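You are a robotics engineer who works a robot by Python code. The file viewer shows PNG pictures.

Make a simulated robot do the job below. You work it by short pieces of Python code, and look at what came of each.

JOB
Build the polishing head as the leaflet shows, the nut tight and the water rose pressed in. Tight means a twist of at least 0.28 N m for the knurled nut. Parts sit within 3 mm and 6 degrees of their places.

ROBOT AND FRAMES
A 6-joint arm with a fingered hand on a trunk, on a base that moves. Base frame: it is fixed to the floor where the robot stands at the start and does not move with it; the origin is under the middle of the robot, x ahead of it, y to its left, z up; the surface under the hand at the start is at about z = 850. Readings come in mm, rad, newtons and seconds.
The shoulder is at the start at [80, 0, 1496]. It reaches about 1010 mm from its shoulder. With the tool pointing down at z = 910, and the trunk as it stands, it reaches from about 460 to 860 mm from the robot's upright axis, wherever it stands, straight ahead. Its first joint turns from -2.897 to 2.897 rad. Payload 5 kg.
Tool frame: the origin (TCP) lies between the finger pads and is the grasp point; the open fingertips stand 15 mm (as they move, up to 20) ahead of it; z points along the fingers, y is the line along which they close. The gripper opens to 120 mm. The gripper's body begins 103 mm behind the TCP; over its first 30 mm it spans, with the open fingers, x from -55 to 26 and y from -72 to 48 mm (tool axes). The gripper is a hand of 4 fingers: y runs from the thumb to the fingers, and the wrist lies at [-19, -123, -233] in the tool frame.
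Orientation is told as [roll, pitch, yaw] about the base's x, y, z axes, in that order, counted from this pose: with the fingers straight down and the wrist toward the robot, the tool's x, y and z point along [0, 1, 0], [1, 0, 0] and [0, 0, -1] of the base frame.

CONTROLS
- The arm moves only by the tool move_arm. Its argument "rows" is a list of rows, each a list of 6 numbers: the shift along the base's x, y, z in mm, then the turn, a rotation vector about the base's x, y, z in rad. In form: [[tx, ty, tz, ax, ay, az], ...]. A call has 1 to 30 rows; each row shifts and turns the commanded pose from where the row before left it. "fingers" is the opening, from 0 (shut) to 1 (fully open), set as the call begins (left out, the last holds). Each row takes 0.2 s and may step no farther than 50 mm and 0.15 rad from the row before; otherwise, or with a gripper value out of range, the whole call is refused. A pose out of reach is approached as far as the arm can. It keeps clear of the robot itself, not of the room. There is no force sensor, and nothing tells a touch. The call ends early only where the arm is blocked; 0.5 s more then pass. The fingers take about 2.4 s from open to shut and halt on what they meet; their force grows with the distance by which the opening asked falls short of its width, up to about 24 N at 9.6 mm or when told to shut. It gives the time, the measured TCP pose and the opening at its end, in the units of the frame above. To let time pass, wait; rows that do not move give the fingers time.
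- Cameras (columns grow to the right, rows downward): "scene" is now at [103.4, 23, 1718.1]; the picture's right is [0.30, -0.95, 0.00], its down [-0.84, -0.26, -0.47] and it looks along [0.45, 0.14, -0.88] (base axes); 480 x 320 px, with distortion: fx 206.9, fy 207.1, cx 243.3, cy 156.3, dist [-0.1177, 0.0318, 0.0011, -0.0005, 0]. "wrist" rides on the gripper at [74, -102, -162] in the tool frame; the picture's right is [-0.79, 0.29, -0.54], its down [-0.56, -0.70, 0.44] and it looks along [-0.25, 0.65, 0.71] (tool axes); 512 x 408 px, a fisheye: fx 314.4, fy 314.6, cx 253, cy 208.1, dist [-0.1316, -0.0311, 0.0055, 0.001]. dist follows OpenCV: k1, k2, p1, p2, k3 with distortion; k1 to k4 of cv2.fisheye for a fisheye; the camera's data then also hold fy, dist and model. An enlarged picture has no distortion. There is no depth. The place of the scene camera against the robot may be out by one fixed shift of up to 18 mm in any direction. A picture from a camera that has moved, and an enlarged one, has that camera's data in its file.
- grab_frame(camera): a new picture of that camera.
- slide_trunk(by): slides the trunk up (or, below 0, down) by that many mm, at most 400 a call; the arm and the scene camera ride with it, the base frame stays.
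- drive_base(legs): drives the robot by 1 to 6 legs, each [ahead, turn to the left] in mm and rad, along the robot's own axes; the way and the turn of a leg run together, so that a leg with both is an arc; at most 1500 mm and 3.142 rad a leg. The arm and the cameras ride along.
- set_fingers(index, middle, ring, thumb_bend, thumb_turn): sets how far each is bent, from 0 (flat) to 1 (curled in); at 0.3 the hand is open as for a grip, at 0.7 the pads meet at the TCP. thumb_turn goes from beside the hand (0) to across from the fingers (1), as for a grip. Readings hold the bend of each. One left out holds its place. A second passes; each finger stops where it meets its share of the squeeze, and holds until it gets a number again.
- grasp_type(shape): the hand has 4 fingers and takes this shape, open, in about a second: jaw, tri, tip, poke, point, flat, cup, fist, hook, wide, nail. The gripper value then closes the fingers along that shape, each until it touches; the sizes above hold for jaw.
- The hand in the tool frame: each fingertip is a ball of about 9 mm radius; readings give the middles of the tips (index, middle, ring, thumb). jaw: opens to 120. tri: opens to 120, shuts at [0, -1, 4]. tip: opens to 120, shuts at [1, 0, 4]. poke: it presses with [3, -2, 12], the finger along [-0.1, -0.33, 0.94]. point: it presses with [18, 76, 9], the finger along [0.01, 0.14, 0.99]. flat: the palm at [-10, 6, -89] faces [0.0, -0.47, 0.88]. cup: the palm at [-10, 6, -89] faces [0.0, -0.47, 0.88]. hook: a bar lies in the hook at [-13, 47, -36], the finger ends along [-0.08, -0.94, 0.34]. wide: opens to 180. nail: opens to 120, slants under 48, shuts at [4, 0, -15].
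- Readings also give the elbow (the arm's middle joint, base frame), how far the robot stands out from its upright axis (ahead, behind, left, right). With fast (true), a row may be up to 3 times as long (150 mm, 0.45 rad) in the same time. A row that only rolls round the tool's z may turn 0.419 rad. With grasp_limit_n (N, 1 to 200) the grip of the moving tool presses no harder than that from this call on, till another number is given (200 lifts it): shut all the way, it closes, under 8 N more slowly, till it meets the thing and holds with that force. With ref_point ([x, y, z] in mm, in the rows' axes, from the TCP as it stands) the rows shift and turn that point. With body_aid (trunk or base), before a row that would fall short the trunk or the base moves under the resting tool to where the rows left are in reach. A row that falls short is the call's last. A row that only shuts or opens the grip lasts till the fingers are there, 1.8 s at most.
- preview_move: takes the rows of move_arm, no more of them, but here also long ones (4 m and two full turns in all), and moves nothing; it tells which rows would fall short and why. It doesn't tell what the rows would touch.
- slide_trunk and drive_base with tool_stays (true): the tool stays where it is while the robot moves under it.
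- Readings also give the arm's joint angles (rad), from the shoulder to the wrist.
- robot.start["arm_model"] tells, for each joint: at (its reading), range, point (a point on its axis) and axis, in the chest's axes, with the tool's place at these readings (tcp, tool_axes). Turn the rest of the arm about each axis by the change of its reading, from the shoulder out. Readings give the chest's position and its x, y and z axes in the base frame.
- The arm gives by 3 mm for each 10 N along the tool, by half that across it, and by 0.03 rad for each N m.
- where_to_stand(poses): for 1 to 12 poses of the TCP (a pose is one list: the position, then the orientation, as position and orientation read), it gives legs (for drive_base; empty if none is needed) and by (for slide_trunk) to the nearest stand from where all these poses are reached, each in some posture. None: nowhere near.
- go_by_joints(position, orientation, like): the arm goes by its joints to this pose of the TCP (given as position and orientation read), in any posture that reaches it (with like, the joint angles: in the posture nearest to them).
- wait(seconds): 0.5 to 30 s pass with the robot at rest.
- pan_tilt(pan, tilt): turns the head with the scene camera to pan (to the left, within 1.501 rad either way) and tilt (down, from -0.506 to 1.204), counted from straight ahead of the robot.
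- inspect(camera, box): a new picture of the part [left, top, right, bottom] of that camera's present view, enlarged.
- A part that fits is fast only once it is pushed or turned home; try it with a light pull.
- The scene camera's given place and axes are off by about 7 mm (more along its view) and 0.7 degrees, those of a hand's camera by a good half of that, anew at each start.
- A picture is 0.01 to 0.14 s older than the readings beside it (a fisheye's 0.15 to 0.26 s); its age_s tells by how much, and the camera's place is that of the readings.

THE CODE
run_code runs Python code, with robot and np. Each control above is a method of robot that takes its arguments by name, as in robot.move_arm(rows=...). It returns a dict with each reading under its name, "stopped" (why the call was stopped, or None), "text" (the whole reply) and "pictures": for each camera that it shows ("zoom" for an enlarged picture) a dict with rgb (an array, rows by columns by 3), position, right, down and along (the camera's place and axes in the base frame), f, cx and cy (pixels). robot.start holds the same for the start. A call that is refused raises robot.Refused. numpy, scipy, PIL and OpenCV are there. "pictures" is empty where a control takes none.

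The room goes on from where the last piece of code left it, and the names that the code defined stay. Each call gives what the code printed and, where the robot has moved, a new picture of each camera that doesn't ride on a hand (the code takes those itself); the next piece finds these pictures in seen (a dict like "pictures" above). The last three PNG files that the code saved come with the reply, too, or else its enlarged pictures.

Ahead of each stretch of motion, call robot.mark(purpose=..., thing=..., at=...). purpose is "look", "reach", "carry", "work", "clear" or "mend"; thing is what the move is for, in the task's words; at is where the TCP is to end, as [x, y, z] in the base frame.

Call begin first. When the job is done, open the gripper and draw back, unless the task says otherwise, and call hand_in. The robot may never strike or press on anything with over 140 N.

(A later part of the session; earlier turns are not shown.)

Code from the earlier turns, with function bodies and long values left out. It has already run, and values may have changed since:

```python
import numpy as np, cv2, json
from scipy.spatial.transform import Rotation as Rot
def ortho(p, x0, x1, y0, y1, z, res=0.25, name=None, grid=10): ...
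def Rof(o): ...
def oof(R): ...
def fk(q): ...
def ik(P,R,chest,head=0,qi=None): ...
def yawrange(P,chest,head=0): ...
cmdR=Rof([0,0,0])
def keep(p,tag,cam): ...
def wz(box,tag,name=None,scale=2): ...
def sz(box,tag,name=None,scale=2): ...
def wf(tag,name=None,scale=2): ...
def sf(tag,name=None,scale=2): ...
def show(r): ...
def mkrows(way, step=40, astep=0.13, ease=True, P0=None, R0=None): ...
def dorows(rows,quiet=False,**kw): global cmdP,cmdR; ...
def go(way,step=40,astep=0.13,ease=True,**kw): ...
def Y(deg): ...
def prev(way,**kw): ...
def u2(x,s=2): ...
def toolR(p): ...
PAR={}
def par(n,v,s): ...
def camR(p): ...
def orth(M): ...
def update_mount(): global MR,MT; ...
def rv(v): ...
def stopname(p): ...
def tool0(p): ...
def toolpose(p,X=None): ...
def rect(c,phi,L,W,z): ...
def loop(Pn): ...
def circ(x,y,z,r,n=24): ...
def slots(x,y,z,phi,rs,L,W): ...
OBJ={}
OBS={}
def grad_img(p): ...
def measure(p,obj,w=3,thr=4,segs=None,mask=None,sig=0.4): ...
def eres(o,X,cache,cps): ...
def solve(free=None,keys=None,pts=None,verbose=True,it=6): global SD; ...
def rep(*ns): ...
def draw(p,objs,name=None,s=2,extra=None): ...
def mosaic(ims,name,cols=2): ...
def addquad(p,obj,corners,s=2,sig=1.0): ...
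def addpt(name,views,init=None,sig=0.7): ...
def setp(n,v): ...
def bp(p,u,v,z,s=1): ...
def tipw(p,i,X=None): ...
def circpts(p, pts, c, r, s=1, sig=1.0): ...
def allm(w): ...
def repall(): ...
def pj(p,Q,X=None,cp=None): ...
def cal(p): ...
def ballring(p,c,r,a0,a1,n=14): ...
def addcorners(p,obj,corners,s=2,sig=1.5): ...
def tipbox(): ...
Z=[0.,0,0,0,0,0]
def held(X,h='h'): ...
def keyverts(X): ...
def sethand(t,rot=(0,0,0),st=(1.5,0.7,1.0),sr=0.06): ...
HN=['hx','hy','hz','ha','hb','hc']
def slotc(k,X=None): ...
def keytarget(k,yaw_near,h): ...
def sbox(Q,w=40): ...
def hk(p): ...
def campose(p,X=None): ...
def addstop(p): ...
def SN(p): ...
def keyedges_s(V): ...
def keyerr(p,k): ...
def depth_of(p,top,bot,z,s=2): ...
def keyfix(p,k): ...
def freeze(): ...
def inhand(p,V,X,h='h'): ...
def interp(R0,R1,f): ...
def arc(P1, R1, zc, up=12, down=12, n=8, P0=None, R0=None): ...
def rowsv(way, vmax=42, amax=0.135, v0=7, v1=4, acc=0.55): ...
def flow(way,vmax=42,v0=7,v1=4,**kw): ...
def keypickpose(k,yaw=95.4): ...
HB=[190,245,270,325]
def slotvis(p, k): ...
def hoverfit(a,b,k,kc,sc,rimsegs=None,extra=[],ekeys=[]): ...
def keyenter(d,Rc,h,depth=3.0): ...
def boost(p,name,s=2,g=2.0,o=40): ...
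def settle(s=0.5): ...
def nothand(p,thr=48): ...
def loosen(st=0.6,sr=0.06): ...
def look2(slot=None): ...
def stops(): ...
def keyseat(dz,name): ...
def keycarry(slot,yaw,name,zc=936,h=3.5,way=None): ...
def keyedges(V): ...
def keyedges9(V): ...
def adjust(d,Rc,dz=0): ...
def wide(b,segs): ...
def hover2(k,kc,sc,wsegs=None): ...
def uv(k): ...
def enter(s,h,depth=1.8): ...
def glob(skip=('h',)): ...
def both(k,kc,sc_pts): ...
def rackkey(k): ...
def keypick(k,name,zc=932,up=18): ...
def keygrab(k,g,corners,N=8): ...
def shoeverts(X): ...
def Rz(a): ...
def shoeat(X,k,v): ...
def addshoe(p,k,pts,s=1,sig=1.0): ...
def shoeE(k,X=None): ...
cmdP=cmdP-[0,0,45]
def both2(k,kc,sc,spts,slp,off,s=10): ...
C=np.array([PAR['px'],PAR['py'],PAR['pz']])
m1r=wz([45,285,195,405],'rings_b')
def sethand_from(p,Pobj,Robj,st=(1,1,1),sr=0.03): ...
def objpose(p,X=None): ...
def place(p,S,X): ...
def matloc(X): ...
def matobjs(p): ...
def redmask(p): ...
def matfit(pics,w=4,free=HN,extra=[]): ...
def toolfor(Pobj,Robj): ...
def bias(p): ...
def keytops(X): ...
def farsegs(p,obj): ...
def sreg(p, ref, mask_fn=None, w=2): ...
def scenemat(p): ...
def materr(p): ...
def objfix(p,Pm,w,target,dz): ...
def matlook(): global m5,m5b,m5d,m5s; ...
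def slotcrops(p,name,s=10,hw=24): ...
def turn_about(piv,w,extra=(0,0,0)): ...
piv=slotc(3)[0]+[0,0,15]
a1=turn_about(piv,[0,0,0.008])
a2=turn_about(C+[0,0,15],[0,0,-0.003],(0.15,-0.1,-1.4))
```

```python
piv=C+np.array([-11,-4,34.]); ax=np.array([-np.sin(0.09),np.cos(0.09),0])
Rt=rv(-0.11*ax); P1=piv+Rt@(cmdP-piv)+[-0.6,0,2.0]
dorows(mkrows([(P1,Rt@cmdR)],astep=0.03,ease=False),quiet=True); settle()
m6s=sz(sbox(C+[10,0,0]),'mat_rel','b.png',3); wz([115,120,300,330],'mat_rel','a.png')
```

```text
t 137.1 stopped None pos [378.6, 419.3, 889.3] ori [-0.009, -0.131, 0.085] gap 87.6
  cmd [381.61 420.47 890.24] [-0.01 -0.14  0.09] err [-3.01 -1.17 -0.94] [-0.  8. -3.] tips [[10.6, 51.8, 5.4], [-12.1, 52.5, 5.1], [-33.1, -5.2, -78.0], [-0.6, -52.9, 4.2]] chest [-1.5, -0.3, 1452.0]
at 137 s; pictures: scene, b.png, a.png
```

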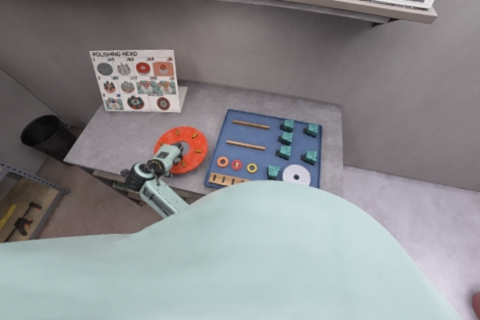

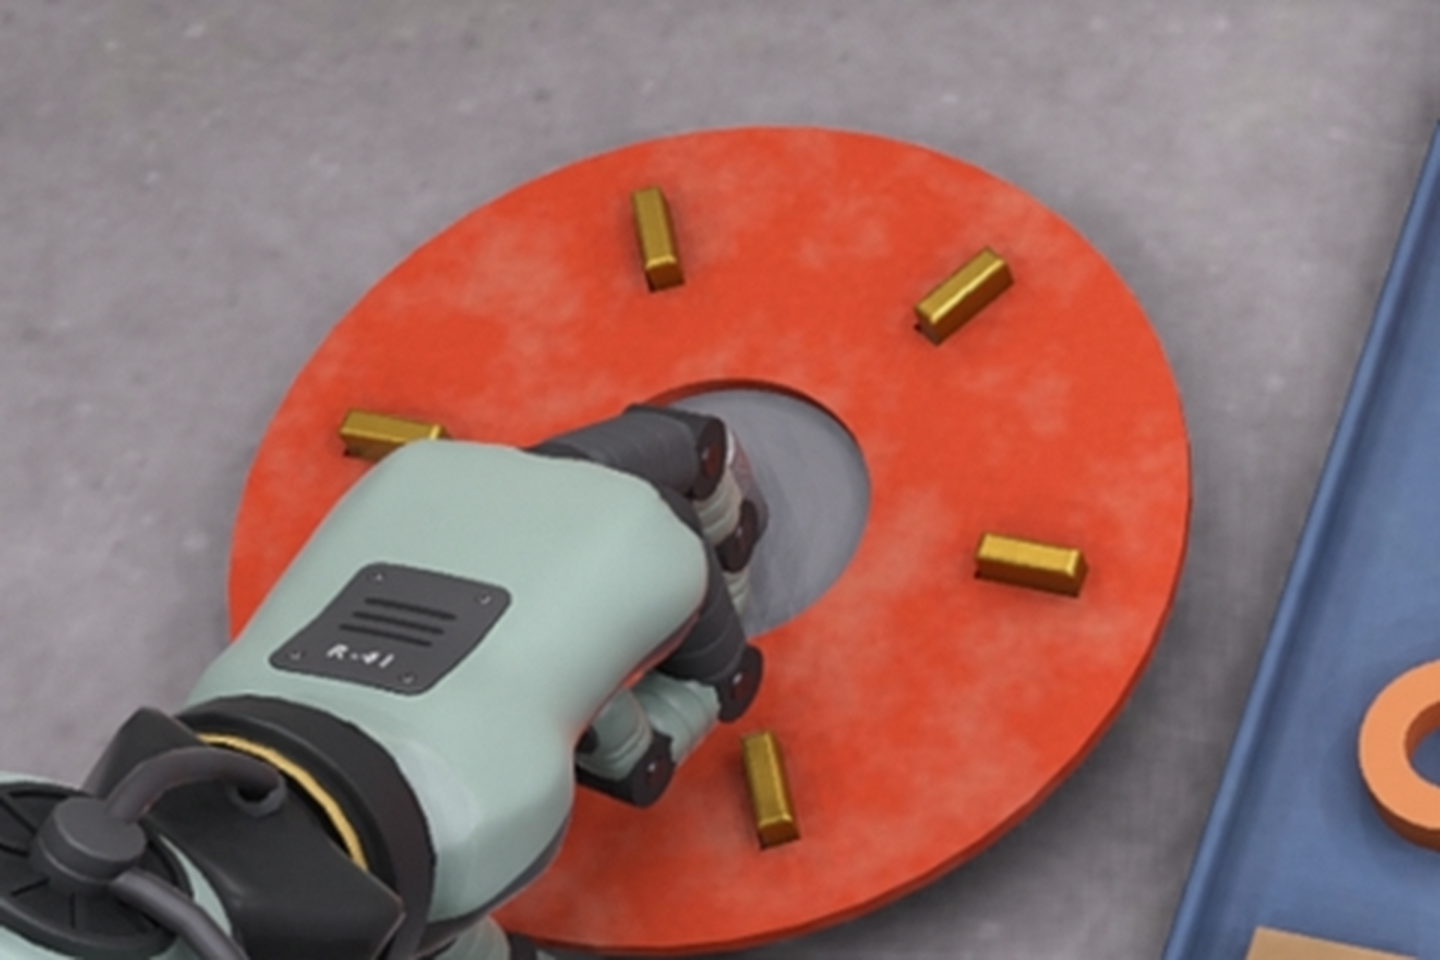

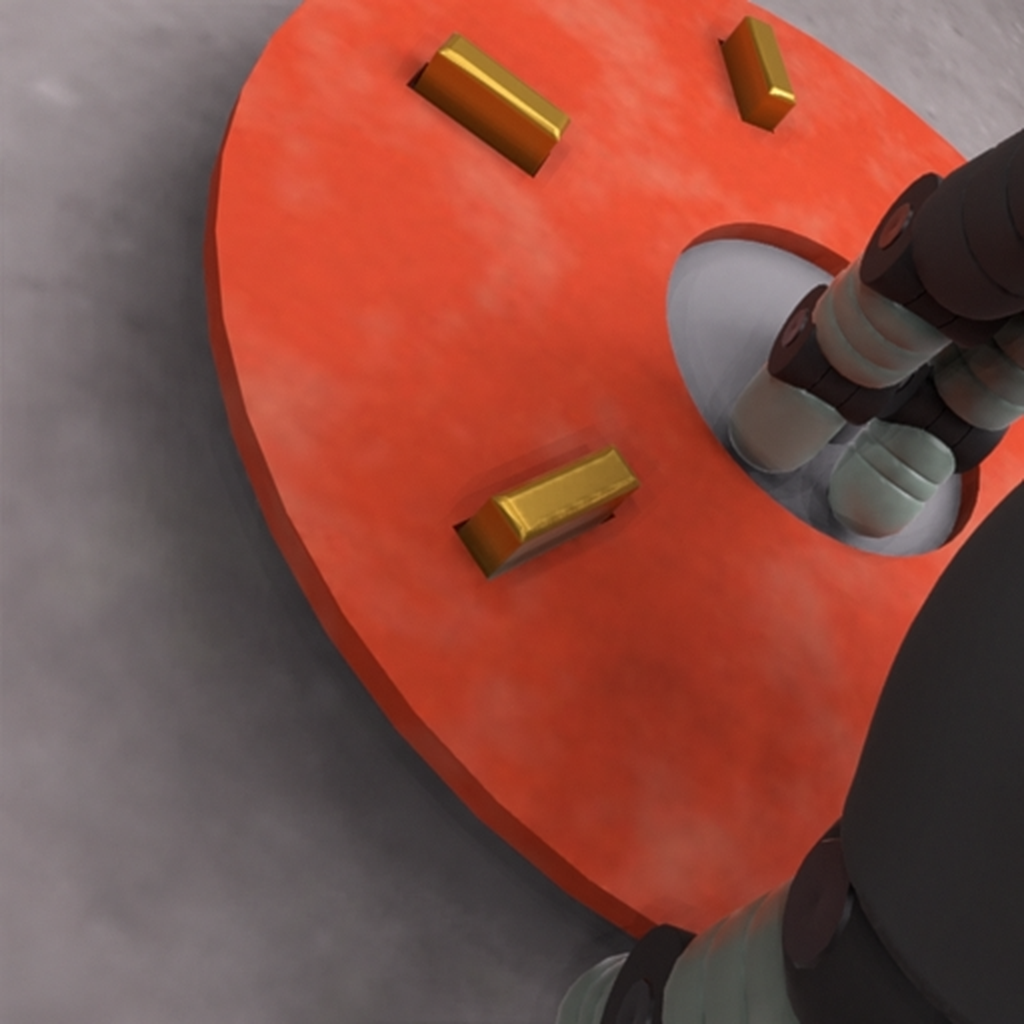

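```python
O=np.array([PAR['ox'],PAR['oy'],PAR['oz']]); print(O)
robot.mark(purpose='reach',thing='orange spacer',at=[float(O[0]-1),float(O[1]),872])
way=[(cmdP+[-1.8,0,4],cmdR),(cmdP+[-1.8,0,40],cmdR)]
way+=arc(np.array([O[0]-1,O[1],900]),Y(5),945,up=0,down=6,P0=way[-1][0],R0=cmdR)
rows=rowsv(way,v0=4,v1=5)
n=3
Q=cmdP+np.cumsum(np.array(rows)[:,:3],0); n=int(np.argmax(Q[:,2]>925))+1; print(n,np.round(Q).tolist())
dorows(rows[:n],quiet=True); dorows(rows[n:],fingers=0.52,quiet=True); settle()
o1=wz([160,215,300,355],'spacer_above'); addstop(o1)
par('oh',13,2); OBJ['obot']=lambda X: circ(X['ox'],X['oy'],X['oz']-X['oh'],X['oR'],20)
draw(o1,['oout','oin','obot'],'a.png'); smat=sz(sbox(C+[10,0,0]),'mat_done','b.png',3)
draw(m1r,['oout','oin','obot','aout','ain'],'c.png')
```

```text
[461.11 227.57 869.27]
3 [[380.0, 420.0, 896.0], [380.0, 420.0, 907.0], [380.0, 420.0, 930.0], [394.0, 388.0, 943.0], [409.0, 350.0, 945.0], [425.0, 312.0, 944.0], [441.0, 274.0, 937.0], [452.0, 246.0, 927.0], [458.0, 233.0, 916.0], [460.0, 228.0, 906.0], [460.0, 228.0, 900.0]]
t 140.8 stopped None pos [461.4, 229.1, 899.2] ori [0.005, -0.004, 0.091] gap 62.5
  cmd [460.11 227.57 900.  ] [-0.    0.    0.09] err [ 1.29  1.53 -0.8 ] [ 5. -4.  4.] tips [[11.0, 40.1, 4.6], [-10.4, 40.0, 4.3], [-32.8, -7.7, -64.3], [-0.4, -41.0, 3.6]] chest [-0.6, 0.0, 1450.4]
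at 141 s; pictures: scene, a.png, b.png, c.png
```

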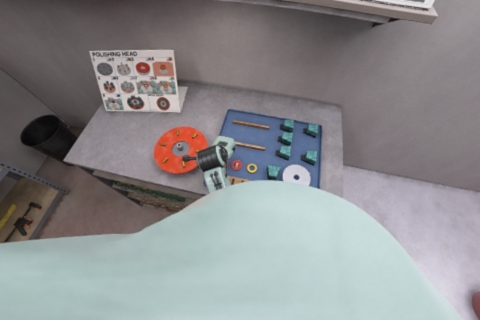

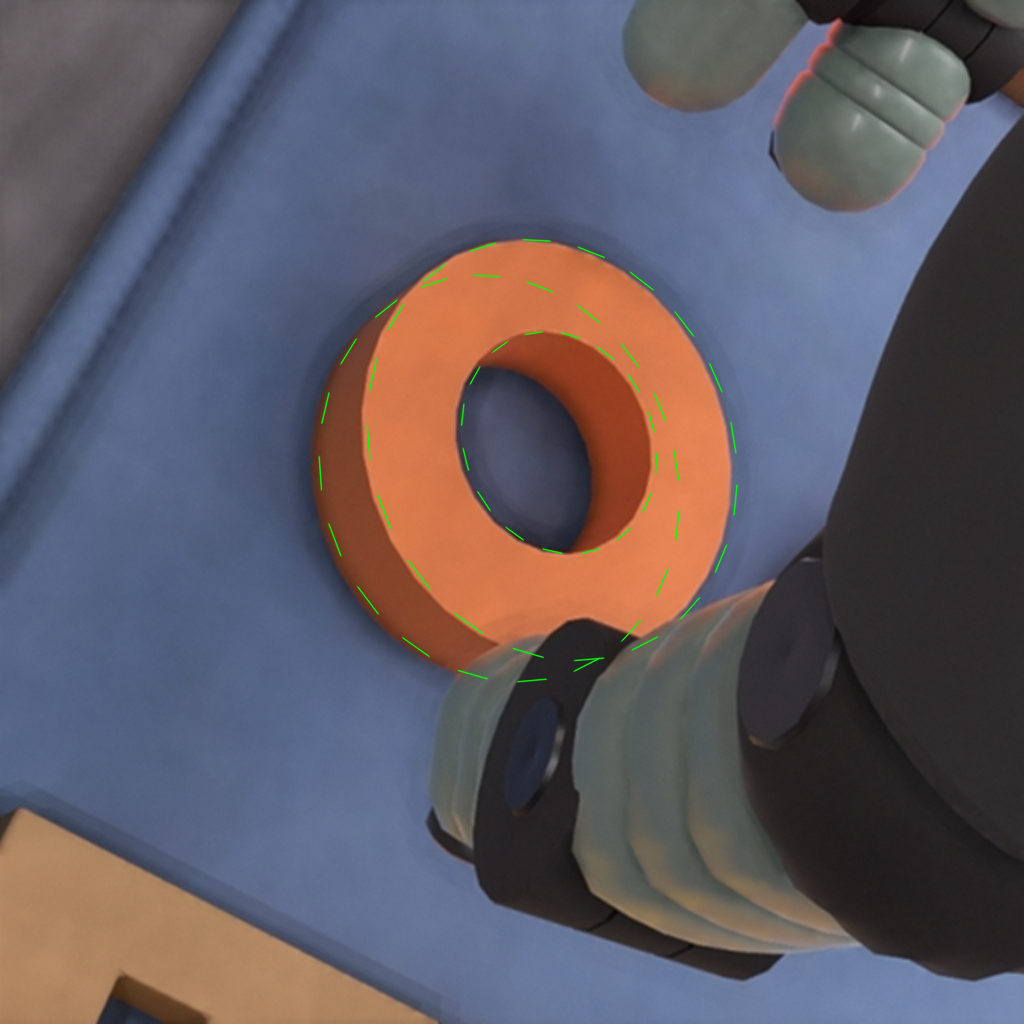

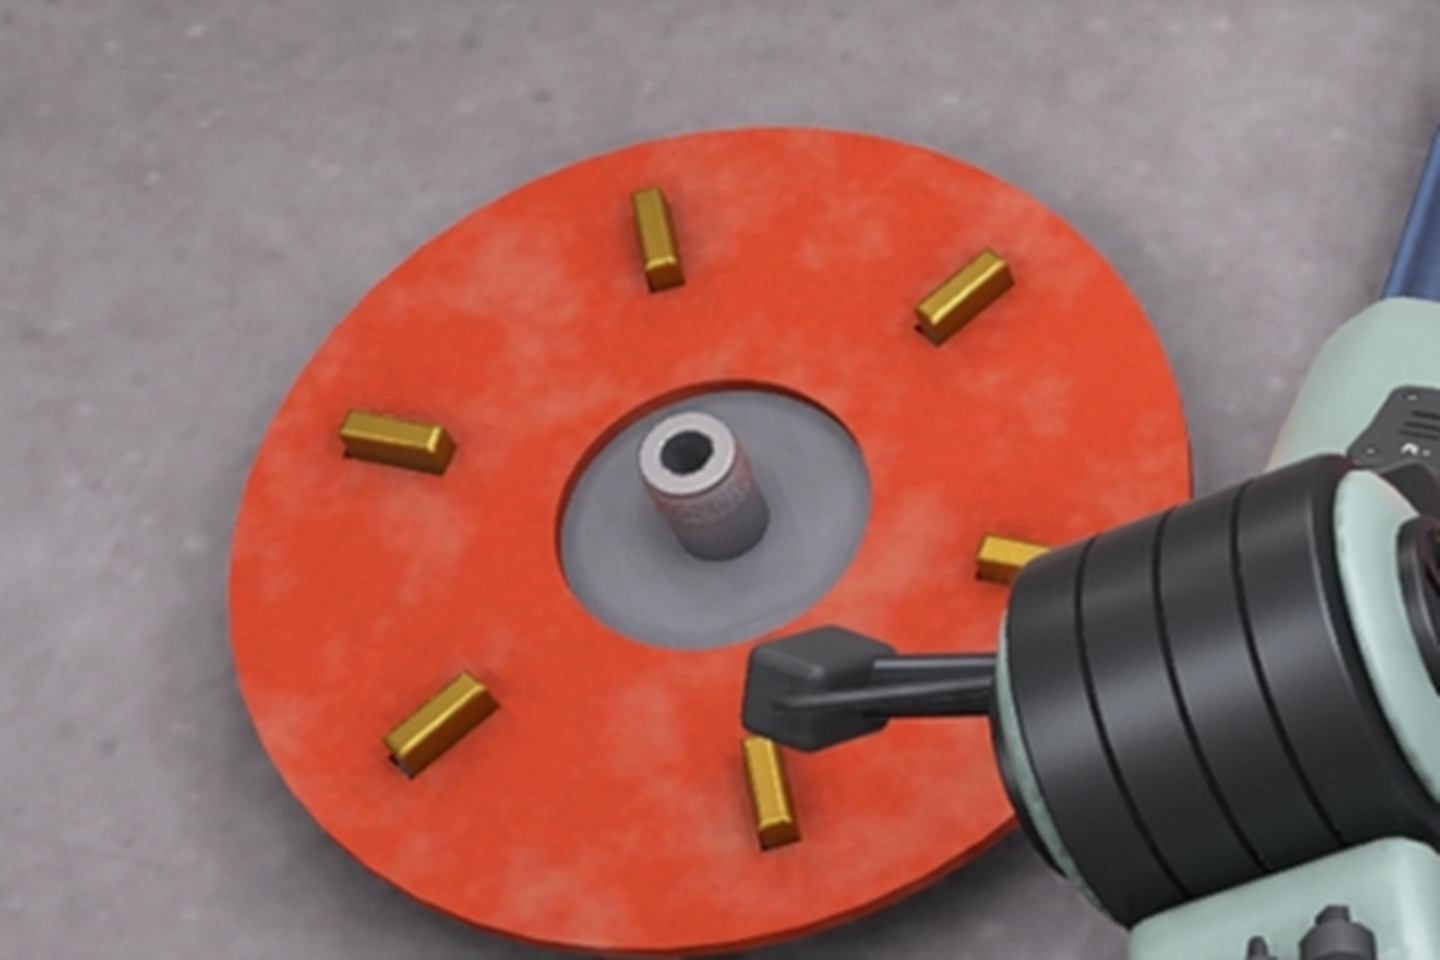

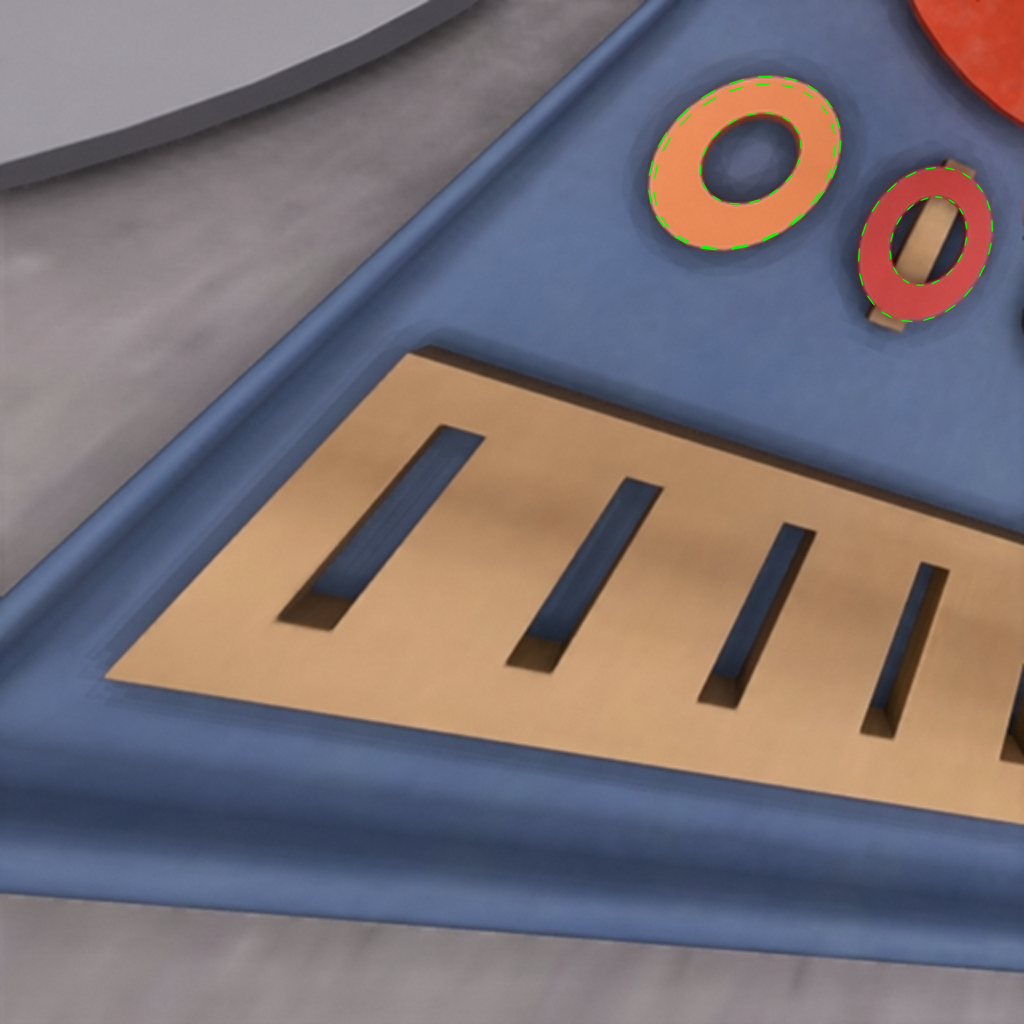

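```python
import inspect as _i
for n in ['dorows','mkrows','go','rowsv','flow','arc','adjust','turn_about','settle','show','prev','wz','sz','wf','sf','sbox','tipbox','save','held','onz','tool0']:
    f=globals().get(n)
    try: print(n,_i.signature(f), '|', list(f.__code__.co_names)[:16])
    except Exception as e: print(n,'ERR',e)
print(HB, HN, cmdP, oof(cmdR))
print(list(OBS.keys())[-12:] if isinstance(OBS,dict) else type(OBS))
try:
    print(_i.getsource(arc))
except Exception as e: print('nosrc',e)
s0=sf('s141','a.png',2) if False else None
draw(o1,['oout','oin','obot'],'a.png',2)
```

```text
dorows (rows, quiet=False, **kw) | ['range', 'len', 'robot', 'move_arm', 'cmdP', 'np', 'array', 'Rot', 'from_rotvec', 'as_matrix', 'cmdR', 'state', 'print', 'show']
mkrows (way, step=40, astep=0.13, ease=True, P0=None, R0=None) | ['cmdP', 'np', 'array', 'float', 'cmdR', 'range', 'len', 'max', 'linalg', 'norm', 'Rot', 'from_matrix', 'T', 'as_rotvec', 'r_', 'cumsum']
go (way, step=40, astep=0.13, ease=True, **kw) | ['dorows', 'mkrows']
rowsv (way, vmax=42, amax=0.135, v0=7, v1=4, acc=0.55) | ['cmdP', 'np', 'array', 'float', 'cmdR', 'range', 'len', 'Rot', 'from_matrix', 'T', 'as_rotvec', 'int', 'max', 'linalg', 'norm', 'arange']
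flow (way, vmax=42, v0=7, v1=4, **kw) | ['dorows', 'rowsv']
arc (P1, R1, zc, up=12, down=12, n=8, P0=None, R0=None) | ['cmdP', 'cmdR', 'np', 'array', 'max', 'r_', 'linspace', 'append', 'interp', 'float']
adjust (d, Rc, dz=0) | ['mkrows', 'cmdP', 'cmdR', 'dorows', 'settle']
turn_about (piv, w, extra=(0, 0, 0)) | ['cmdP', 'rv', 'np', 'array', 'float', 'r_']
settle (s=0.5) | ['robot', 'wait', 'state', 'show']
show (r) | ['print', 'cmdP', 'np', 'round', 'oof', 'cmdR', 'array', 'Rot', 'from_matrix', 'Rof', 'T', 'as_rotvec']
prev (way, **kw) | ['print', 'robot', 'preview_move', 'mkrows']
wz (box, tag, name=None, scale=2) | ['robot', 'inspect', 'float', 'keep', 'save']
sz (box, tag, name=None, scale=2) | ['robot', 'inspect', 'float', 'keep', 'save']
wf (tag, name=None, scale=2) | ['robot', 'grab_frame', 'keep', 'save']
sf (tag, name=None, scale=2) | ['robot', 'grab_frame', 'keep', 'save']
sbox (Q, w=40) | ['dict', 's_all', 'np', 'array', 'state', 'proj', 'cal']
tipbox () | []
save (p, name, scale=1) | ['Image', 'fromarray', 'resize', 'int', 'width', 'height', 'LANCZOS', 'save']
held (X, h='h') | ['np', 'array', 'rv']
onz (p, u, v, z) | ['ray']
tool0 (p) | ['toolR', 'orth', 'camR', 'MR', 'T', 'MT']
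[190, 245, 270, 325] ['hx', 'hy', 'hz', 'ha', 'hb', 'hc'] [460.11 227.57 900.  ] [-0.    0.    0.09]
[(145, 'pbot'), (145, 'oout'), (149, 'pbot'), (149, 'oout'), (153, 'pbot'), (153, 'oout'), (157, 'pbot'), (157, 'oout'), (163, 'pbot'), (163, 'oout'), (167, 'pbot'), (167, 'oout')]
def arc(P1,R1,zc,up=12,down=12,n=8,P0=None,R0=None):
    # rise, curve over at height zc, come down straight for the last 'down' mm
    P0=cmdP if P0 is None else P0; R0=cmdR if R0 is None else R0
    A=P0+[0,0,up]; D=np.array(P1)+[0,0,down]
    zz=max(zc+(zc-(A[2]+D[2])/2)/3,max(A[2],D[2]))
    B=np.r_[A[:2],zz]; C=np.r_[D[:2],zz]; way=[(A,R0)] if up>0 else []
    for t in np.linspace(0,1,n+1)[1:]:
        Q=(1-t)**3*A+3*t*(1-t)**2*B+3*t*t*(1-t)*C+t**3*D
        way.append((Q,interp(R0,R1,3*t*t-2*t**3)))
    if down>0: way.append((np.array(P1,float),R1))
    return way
at 141 s; pictures: a.png
```

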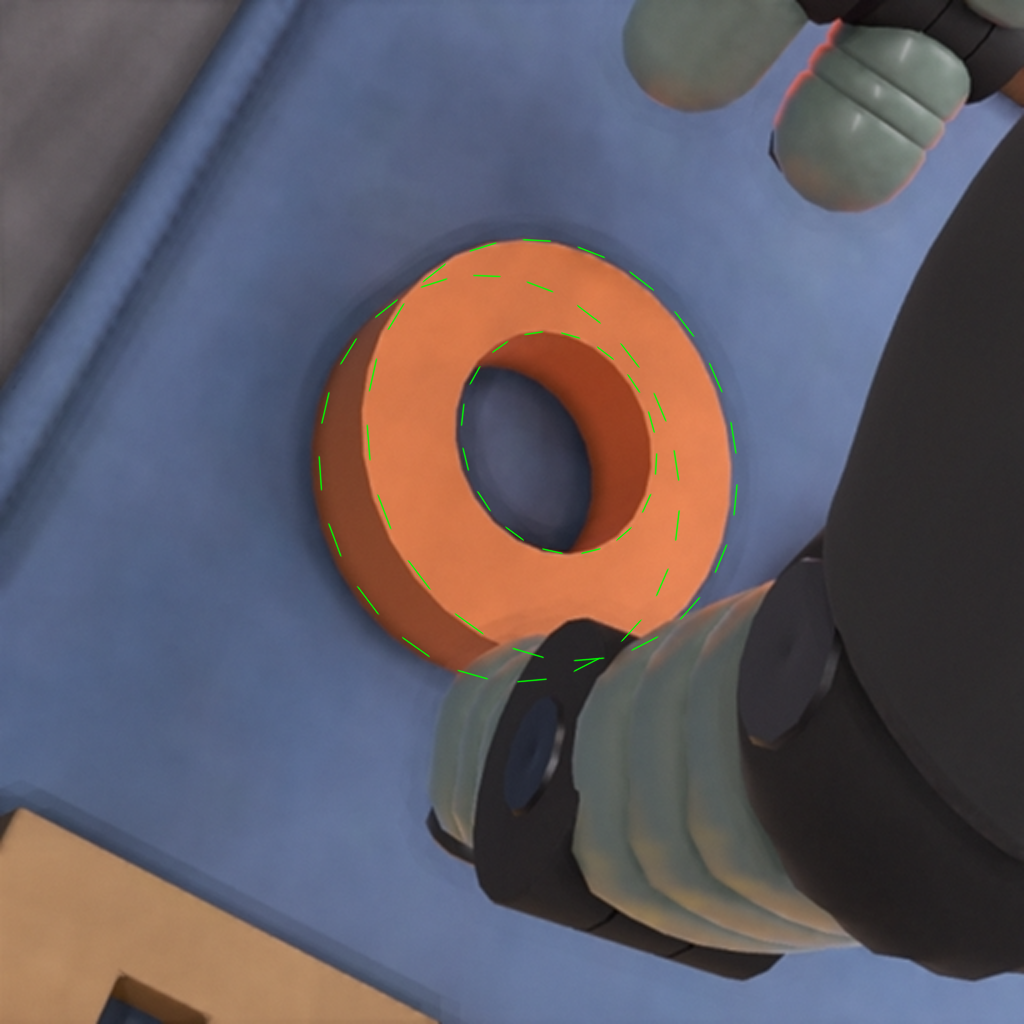

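```python
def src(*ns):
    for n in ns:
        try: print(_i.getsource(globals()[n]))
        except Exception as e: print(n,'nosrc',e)
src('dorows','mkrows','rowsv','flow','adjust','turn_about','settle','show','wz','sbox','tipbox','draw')
```

```text
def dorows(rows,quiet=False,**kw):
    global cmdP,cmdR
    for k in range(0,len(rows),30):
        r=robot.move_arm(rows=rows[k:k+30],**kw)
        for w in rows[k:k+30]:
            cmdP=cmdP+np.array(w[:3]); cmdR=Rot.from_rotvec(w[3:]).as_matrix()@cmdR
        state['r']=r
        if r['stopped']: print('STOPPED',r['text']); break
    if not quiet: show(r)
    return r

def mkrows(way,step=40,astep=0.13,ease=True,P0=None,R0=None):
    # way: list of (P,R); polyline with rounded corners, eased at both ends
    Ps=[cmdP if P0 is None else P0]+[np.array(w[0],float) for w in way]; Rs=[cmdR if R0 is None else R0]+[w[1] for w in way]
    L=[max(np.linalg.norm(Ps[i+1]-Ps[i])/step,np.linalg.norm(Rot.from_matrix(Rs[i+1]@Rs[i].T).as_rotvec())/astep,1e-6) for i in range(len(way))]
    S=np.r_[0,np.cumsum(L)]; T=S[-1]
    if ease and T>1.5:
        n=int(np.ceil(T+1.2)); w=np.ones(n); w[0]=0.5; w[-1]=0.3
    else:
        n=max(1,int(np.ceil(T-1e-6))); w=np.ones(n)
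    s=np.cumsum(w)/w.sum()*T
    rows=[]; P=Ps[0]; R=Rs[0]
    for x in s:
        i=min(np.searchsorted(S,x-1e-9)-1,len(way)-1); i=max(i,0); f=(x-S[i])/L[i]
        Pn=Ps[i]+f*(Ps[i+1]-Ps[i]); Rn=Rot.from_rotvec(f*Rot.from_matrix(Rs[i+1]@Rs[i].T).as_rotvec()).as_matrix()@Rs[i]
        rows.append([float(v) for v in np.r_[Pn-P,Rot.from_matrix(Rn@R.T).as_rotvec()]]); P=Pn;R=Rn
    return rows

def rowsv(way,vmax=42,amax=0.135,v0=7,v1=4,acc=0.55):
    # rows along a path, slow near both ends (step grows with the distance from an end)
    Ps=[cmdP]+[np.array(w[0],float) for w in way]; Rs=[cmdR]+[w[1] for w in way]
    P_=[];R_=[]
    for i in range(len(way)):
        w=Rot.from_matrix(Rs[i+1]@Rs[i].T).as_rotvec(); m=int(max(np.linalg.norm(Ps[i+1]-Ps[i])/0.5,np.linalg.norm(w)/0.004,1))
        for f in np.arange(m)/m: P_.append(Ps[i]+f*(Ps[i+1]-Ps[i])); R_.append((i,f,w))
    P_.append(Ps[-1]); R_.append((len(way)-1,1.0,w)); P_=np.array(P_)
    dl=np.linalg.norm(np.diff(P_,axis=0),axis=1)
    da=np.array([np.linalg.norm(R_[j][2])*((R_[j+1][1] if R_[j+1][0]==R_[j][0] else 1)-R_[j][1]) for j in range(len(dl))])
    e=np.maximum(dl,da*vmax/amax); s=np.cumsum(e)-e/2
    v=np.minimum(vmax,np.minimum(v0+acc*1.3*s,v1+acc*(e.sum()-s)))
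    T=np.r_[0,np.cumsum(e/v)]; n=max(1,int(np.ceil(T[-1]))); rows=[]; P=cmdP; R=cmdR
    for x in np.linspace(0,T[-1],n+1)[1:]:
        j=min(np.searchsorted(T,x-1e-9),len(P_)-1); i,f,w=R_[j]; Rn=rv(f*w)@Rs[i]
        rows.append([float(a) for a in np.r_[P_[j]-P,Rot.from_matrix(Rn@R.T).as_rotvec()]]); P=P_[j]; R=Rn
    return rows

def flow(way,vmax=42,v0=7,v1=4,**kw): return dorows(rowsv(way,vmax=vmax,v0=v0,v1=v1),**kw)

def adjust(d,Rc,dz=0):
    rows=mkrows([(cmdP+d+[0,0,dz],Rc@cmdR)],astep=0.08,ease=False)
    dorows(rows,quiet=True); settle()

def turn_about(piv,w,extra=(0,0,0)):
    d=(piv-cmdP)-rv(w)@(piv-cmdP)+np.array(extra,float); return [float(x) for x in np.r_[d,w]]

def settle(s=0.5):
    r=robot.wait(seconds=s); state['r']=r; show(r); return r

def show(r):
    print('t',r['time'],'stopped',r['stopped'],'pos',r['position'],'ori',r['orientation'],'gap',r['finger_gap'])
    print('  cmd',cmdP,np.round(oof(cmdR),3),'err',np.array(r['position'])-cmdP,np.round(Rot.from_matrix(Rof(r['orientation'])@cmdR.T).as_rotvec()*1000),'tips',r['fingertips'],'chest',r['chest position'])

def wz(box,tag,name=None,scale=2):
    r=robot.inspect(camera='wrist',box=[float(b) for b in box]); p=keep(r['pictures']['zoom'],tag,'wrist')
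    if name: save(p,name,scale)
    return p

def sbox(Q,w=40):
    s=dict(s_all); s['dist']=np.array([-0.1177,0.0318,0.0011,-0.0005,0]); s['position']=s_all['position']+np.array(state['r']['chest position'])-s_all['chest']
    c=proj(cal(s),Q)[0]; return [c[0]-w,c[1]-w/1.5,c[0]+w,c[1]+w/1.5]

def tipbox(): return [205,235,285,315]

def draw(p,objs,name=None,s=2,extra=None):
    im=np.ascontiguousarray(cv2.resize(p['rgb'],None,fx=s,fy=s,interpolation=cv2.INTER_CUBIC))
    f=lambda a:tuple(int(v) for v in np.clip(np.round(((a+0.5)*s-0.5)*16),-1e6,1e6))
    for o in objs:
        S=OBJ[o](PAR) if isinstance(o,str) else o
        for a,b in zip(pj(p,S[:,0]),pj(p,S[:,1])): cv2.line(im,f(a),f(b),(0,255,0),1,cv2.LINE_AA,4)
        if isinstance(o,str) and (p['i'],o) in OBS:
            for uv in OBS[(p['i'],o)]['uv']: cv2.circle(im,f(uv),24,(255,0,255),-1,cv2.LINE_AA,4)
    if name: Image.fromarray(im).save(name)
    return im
at 141 s; pictures: none, as the robot has not moved
```

```python
addstop(o1); measure(o1,'oout',w=4,mask=nothand(o1)); measure(o1,'oin',w=4)
solve(SN(o1),[(o1['i'],'oout'),(o1['i'],'oin')],[])
P,R=toolpose(o1); print('true tool',P,oof(R),'bias',bias(o1)[0])
tgt=np.array([PAR['ox'],PAR['oy'],870.6])-0.5*Y(5)[:,1]
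robot.mark(purpose='reach',thing='orange spacer',at=[float(v) for v in tgt])
b=bias(o1)[0]*0.7
flow([(tgt+b,Y(5))],v0=12,v1=4)
r=dorows([Z],fingers=0.0,grasp_limit_n=12)
settle()
o2=wz([150,180,310,340],'o2'); draw(o2,['oout','oin'],'a.png',2)
```

```text
spacer_above/oout:34,0.12 spacer_above/oin:16,0.08
true tool [461.24 227.92 899.91] [ 0.   -0.    0.09] bias [-1.13 -0.35  0.09]
t 141.9 stopped None pos [461.3, 227.5, 870.6] ori [0.005, -0.004, 0.091] gap 62.5
  cmd [459.82 227.28 870.67] [-0.    0.    0.09] err [ 1.48  0.22 -0.07] [ 5. -4.  4.] tips [[11.0, 40.1, 4.6], [-10.4, 40.0, 4.3], [-32.8, -7.7, -64.3], [-0.4, -41.0, 3.6]] chest [-0.7, -0.1, 1450.4]
t 142.6 stopped None pos [460.8, 227.4, 870.7] ori [0.005, -0.002, 0.091] gap 49.4
  cmd [459.82 227.28 870.67] [-0.    0.    0.09] err [0.98 0.12 0.03] [ 5. -2.  4.] tips [[10.6, 31.6, 5.6], [-10.6, 32.8, 5.7], [-32.8, -7.7, -64.3], [-0.3, -36.3, 3.0]] chest [-0.8, -0.2, 1450.4]
t 143.1 stopped None pos [461.2, 227.4, 871.0] ori [0.005, -0.002, 0.091] gap 39.6
  cmd [459.82 227.28 870.67] [-0.    0.    0.09] err [1.38 0.12 0.33] [ 5. -2.  4.] tips [[11.3, 27.4, 5.1], [-10.7, 26.2, 5.3], [-32.8, -7.7, -64.3], [0.6, -33.7, 3.8]] chest [-0.7, -0.2, 1450.4]
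at 143 s; pictures: scene, a.png
```

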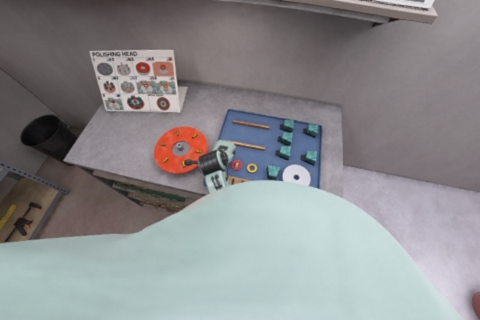

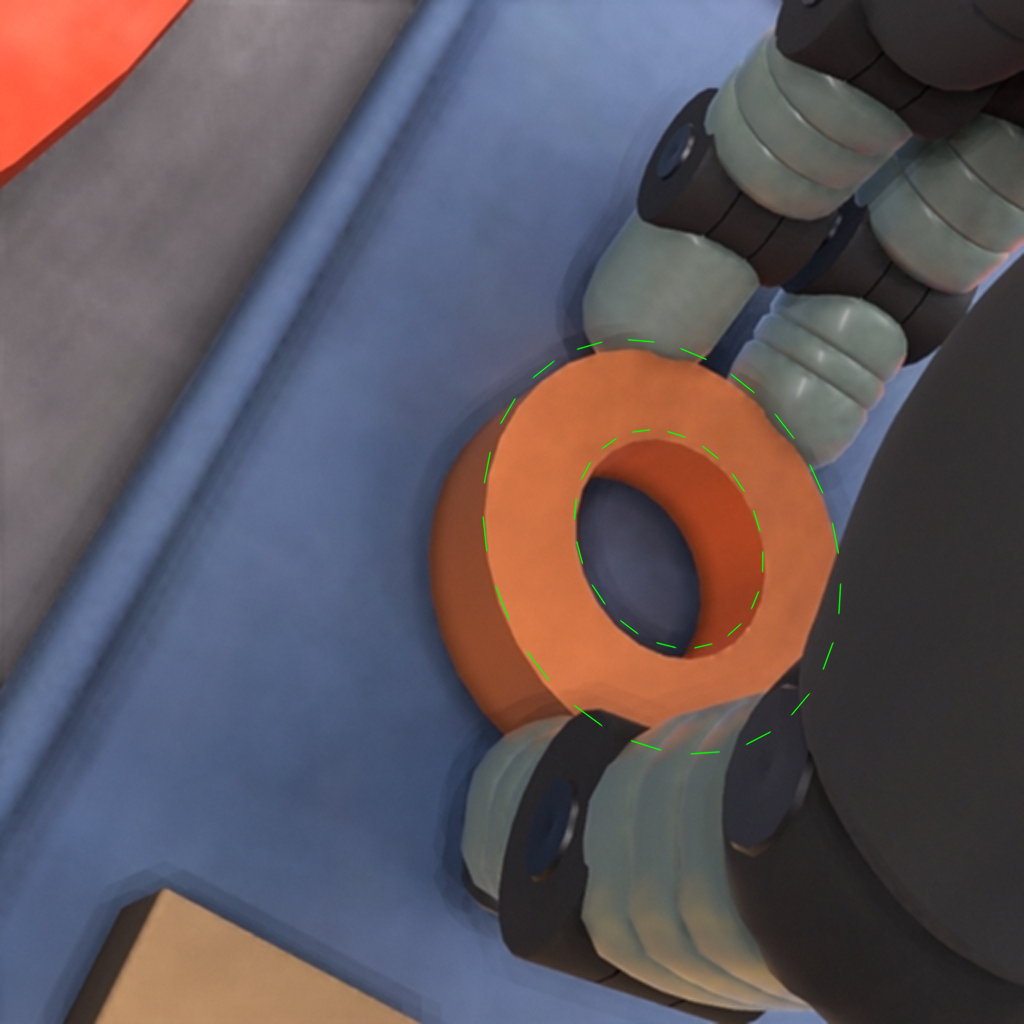

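```python
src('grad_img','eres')
def hobj(p,name,S): OBJ[name]=lambda X,p=p,S=S: place(p,S,X)
def colmask(p,fn,er=0,di=0):
    im=cv2.GaussianBlur(p['rgb'],(0,0),1.0).astype(float); m=fn(im[...,0],im[...,1],im[...,2]).astype(np.uint8)
    if di: m=cv2.dilate(m,np.ones((2*di+1,2*di+1),np.uint8))
    return m>0
def handmask(p,di=5):
    # true away from the dark body and the grey-green fingers
    im=cv2.GaussianBlur(p['rgb'],(0,0),1.0).astype(float); R_,G_,B_=im[...,0],im[...,1],im[...,2]
    m=((im.max(2)<52)|((G_>=R_-2)&(G_>B_+1)&(G_<R_+30))).astype(np.uint8)
    m=cv2.morphologyEx(m,cv2.MORPH_OPEN,np.ones((7,7),np.uint8))
    return cv2.dilate(m,np.ones((2*di+1,2*di+1),np.uint8))==0
addstop(o2)
FL=toolpose(o2)[1].T@np.eye(3)
sethand_from(o2,np.array([PAR['ox']-1.3,PAR['oy'],PAR['oz']]),np.eye(3),st=(1.5,1.5,0.5),sr=0.02)
def ringS(R,r,h): return dict(to=circ(0,0,0,R,36),ti=circ(0,0,0,r,24),bo=circ(0,0,-h,R,36),bi=circ(0,0,-h,r,24))
SP=ringS(PAR['oR'],PAR['or'],13.2)
def ringfit(p,S,w=3,free=(),keys=(),name=None,mask=None,use=('to','ti','bo','bi')):
    ks=[]
    for it in range(2):
        P,R=objpose(p); cp=campose(p)[0]; ks=[]
        for n in use:
            hobj(p,'h_'+n,S[n]); W=place(p,S[n],PAR).mean(1); rad=W-P; rad-=np.outer(rad@R[:,2],R[:,2]); rad/=np.linalg.norm(rad,axis=1)[:,None]
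            v=cp-W; v-=np.outer(v@R[:,2],R[:,2]); v/=np.linalg.norm(v,axis=1)[:,None]; c=(rad*v).sum(1)
            segs=None if n[0]=='t' else np.where(c>0.25)[0] if n=='bo' else np.where(c<-0.6)[0]
            measure(p,'h_'+n,w=w if it==0 else 2,segs=segs,mask=handmask(p) if mask is None else mask); ks.append((p['i'],'h_'+n))
        solve(HN+list(free),ks+list(keys),[],verbose=it==1)
    if name: draw(p,['h_'+n for n in use]+[k[1] for k in keys if k[0]==p['i']],name,2)
    for k in ks: del OBS[k]
    rep(*HN)
ringfit(o2,SP,w=4,name='a.png')
print(objpose(o2)[0], Rot.from_matrix(objpose(o2)[1]).as_rotvec())
Pt,Rt=toolfor(np.array([C[0],C[1],913.6+8+13.2]),np.eye(3)); print(Pt,oof(Rt))
```

```text
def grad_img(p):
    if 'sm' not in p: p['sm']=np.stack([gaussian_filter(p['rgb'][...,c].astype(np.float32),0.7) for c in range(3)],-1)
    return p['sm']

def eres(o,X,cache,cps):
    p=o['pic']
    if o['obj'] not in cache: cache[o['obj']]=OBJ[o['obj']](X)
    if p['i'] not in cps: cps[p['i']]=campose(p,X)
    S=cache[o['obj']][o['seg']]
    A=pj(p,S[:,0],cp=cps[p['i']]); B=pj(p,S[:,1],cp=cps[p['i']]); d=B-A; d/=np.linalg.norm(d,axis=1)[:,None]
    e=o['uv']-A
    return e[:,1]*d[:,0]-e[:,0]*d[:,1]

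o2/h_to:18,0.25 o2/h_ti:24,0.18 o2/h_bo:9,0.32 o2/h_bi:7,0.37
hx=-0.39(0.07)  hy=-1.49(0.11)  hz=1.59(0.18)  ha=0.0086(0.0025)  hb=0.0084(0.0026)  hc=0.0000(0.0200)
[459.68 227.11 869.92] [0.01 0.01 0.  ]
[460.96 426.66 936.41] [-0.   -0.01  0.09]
at 143 s; pictures: a.png
```

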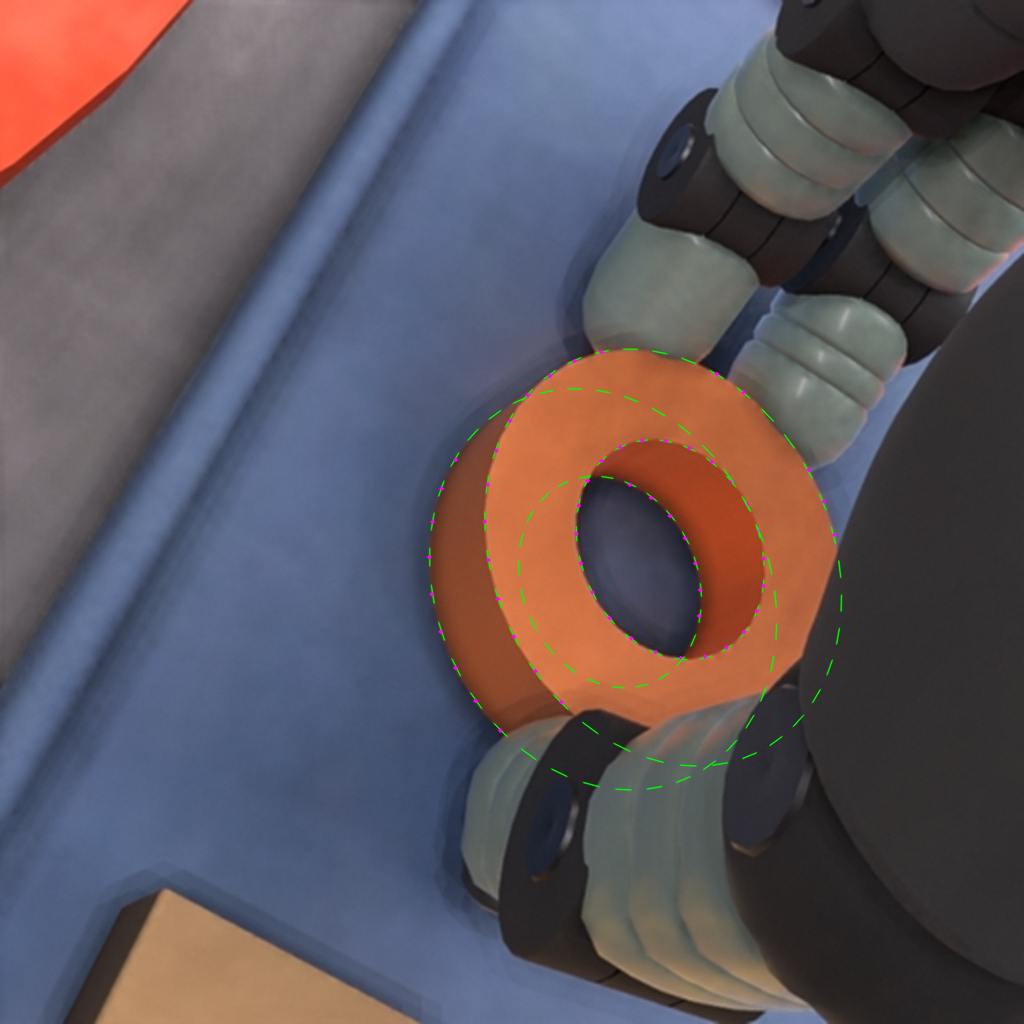

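```python
Pt,Rt=toolfor(np.array([C[0],C[1],913.6+6+13.2]),np.eye(3))
Rt=Y(5); Pt=Pt+np.array([-1.0,-0.3,0])
robot.mark(purpose='carry',thing='orange spacer',at=[float(Pt[0]),float(Pt[1]),898.0])
flow(arc(Pt,Rt,945,up=14,down=4))
settle()
o3=wz([150,180,310,340],'o3'); o3f=wz([90,100,390,400],'o3f')
loosen(0.7,0.04); ringfit(o3,SP,w=4)
draw(o3,['h_to','h_ti','spo','spi'],'a.png',2); draw(o3f,['ktops','spo'],'b.png',2)
```

```text
t 145.6 stopped None pos [458.4, 426.7, 935.0] ori [0.003, 0.004, 0.09] gap 39.1
  cmd [459.96 426.36 934.41] [-0.    0.    0.09] err [-1.56  0.34  0.59] [3. 4. 3.] tips [[11.5, 27.0, 4.6], [-11.3, 27.9, 5.4], [-33.1, -4.7, -77.8], [-0.1, -31.9, 3.5]] chest [-0.5, -0.1, 1450.4]
t 146.1 stopped None pos [458.4, 426.9, 934.6] ori [0.003, 0.004, 0.09] gap 39.1
  cmd [459.96 426.36 934.41] [-0.    0.    0.09] err [-1.56  0.54  0.19] [3. 4. 3.] tips [[11.5, 27.0, 4.6], [-11.3, 27.9, 5.4], [-33.1, -4.7, -77.8], [-0.1, -31.9, 3.5]] chest [-0.5, 0.0, 1450.4]
o3/h_to:15,0.18 o3/h_ti:24,0.22 o3/h_bo:9,0.39 o3/h_bi:7,0.28
hx=-0.72(0.07)  hy=-1.29(0.11)  hz=1.23(0.19)  ha=0.0238(0.0027)  hb=-0.0093(0.0029)  hc=0.0022(0.0400)
at 146 s; pictures: scene, a.png, b.png
```

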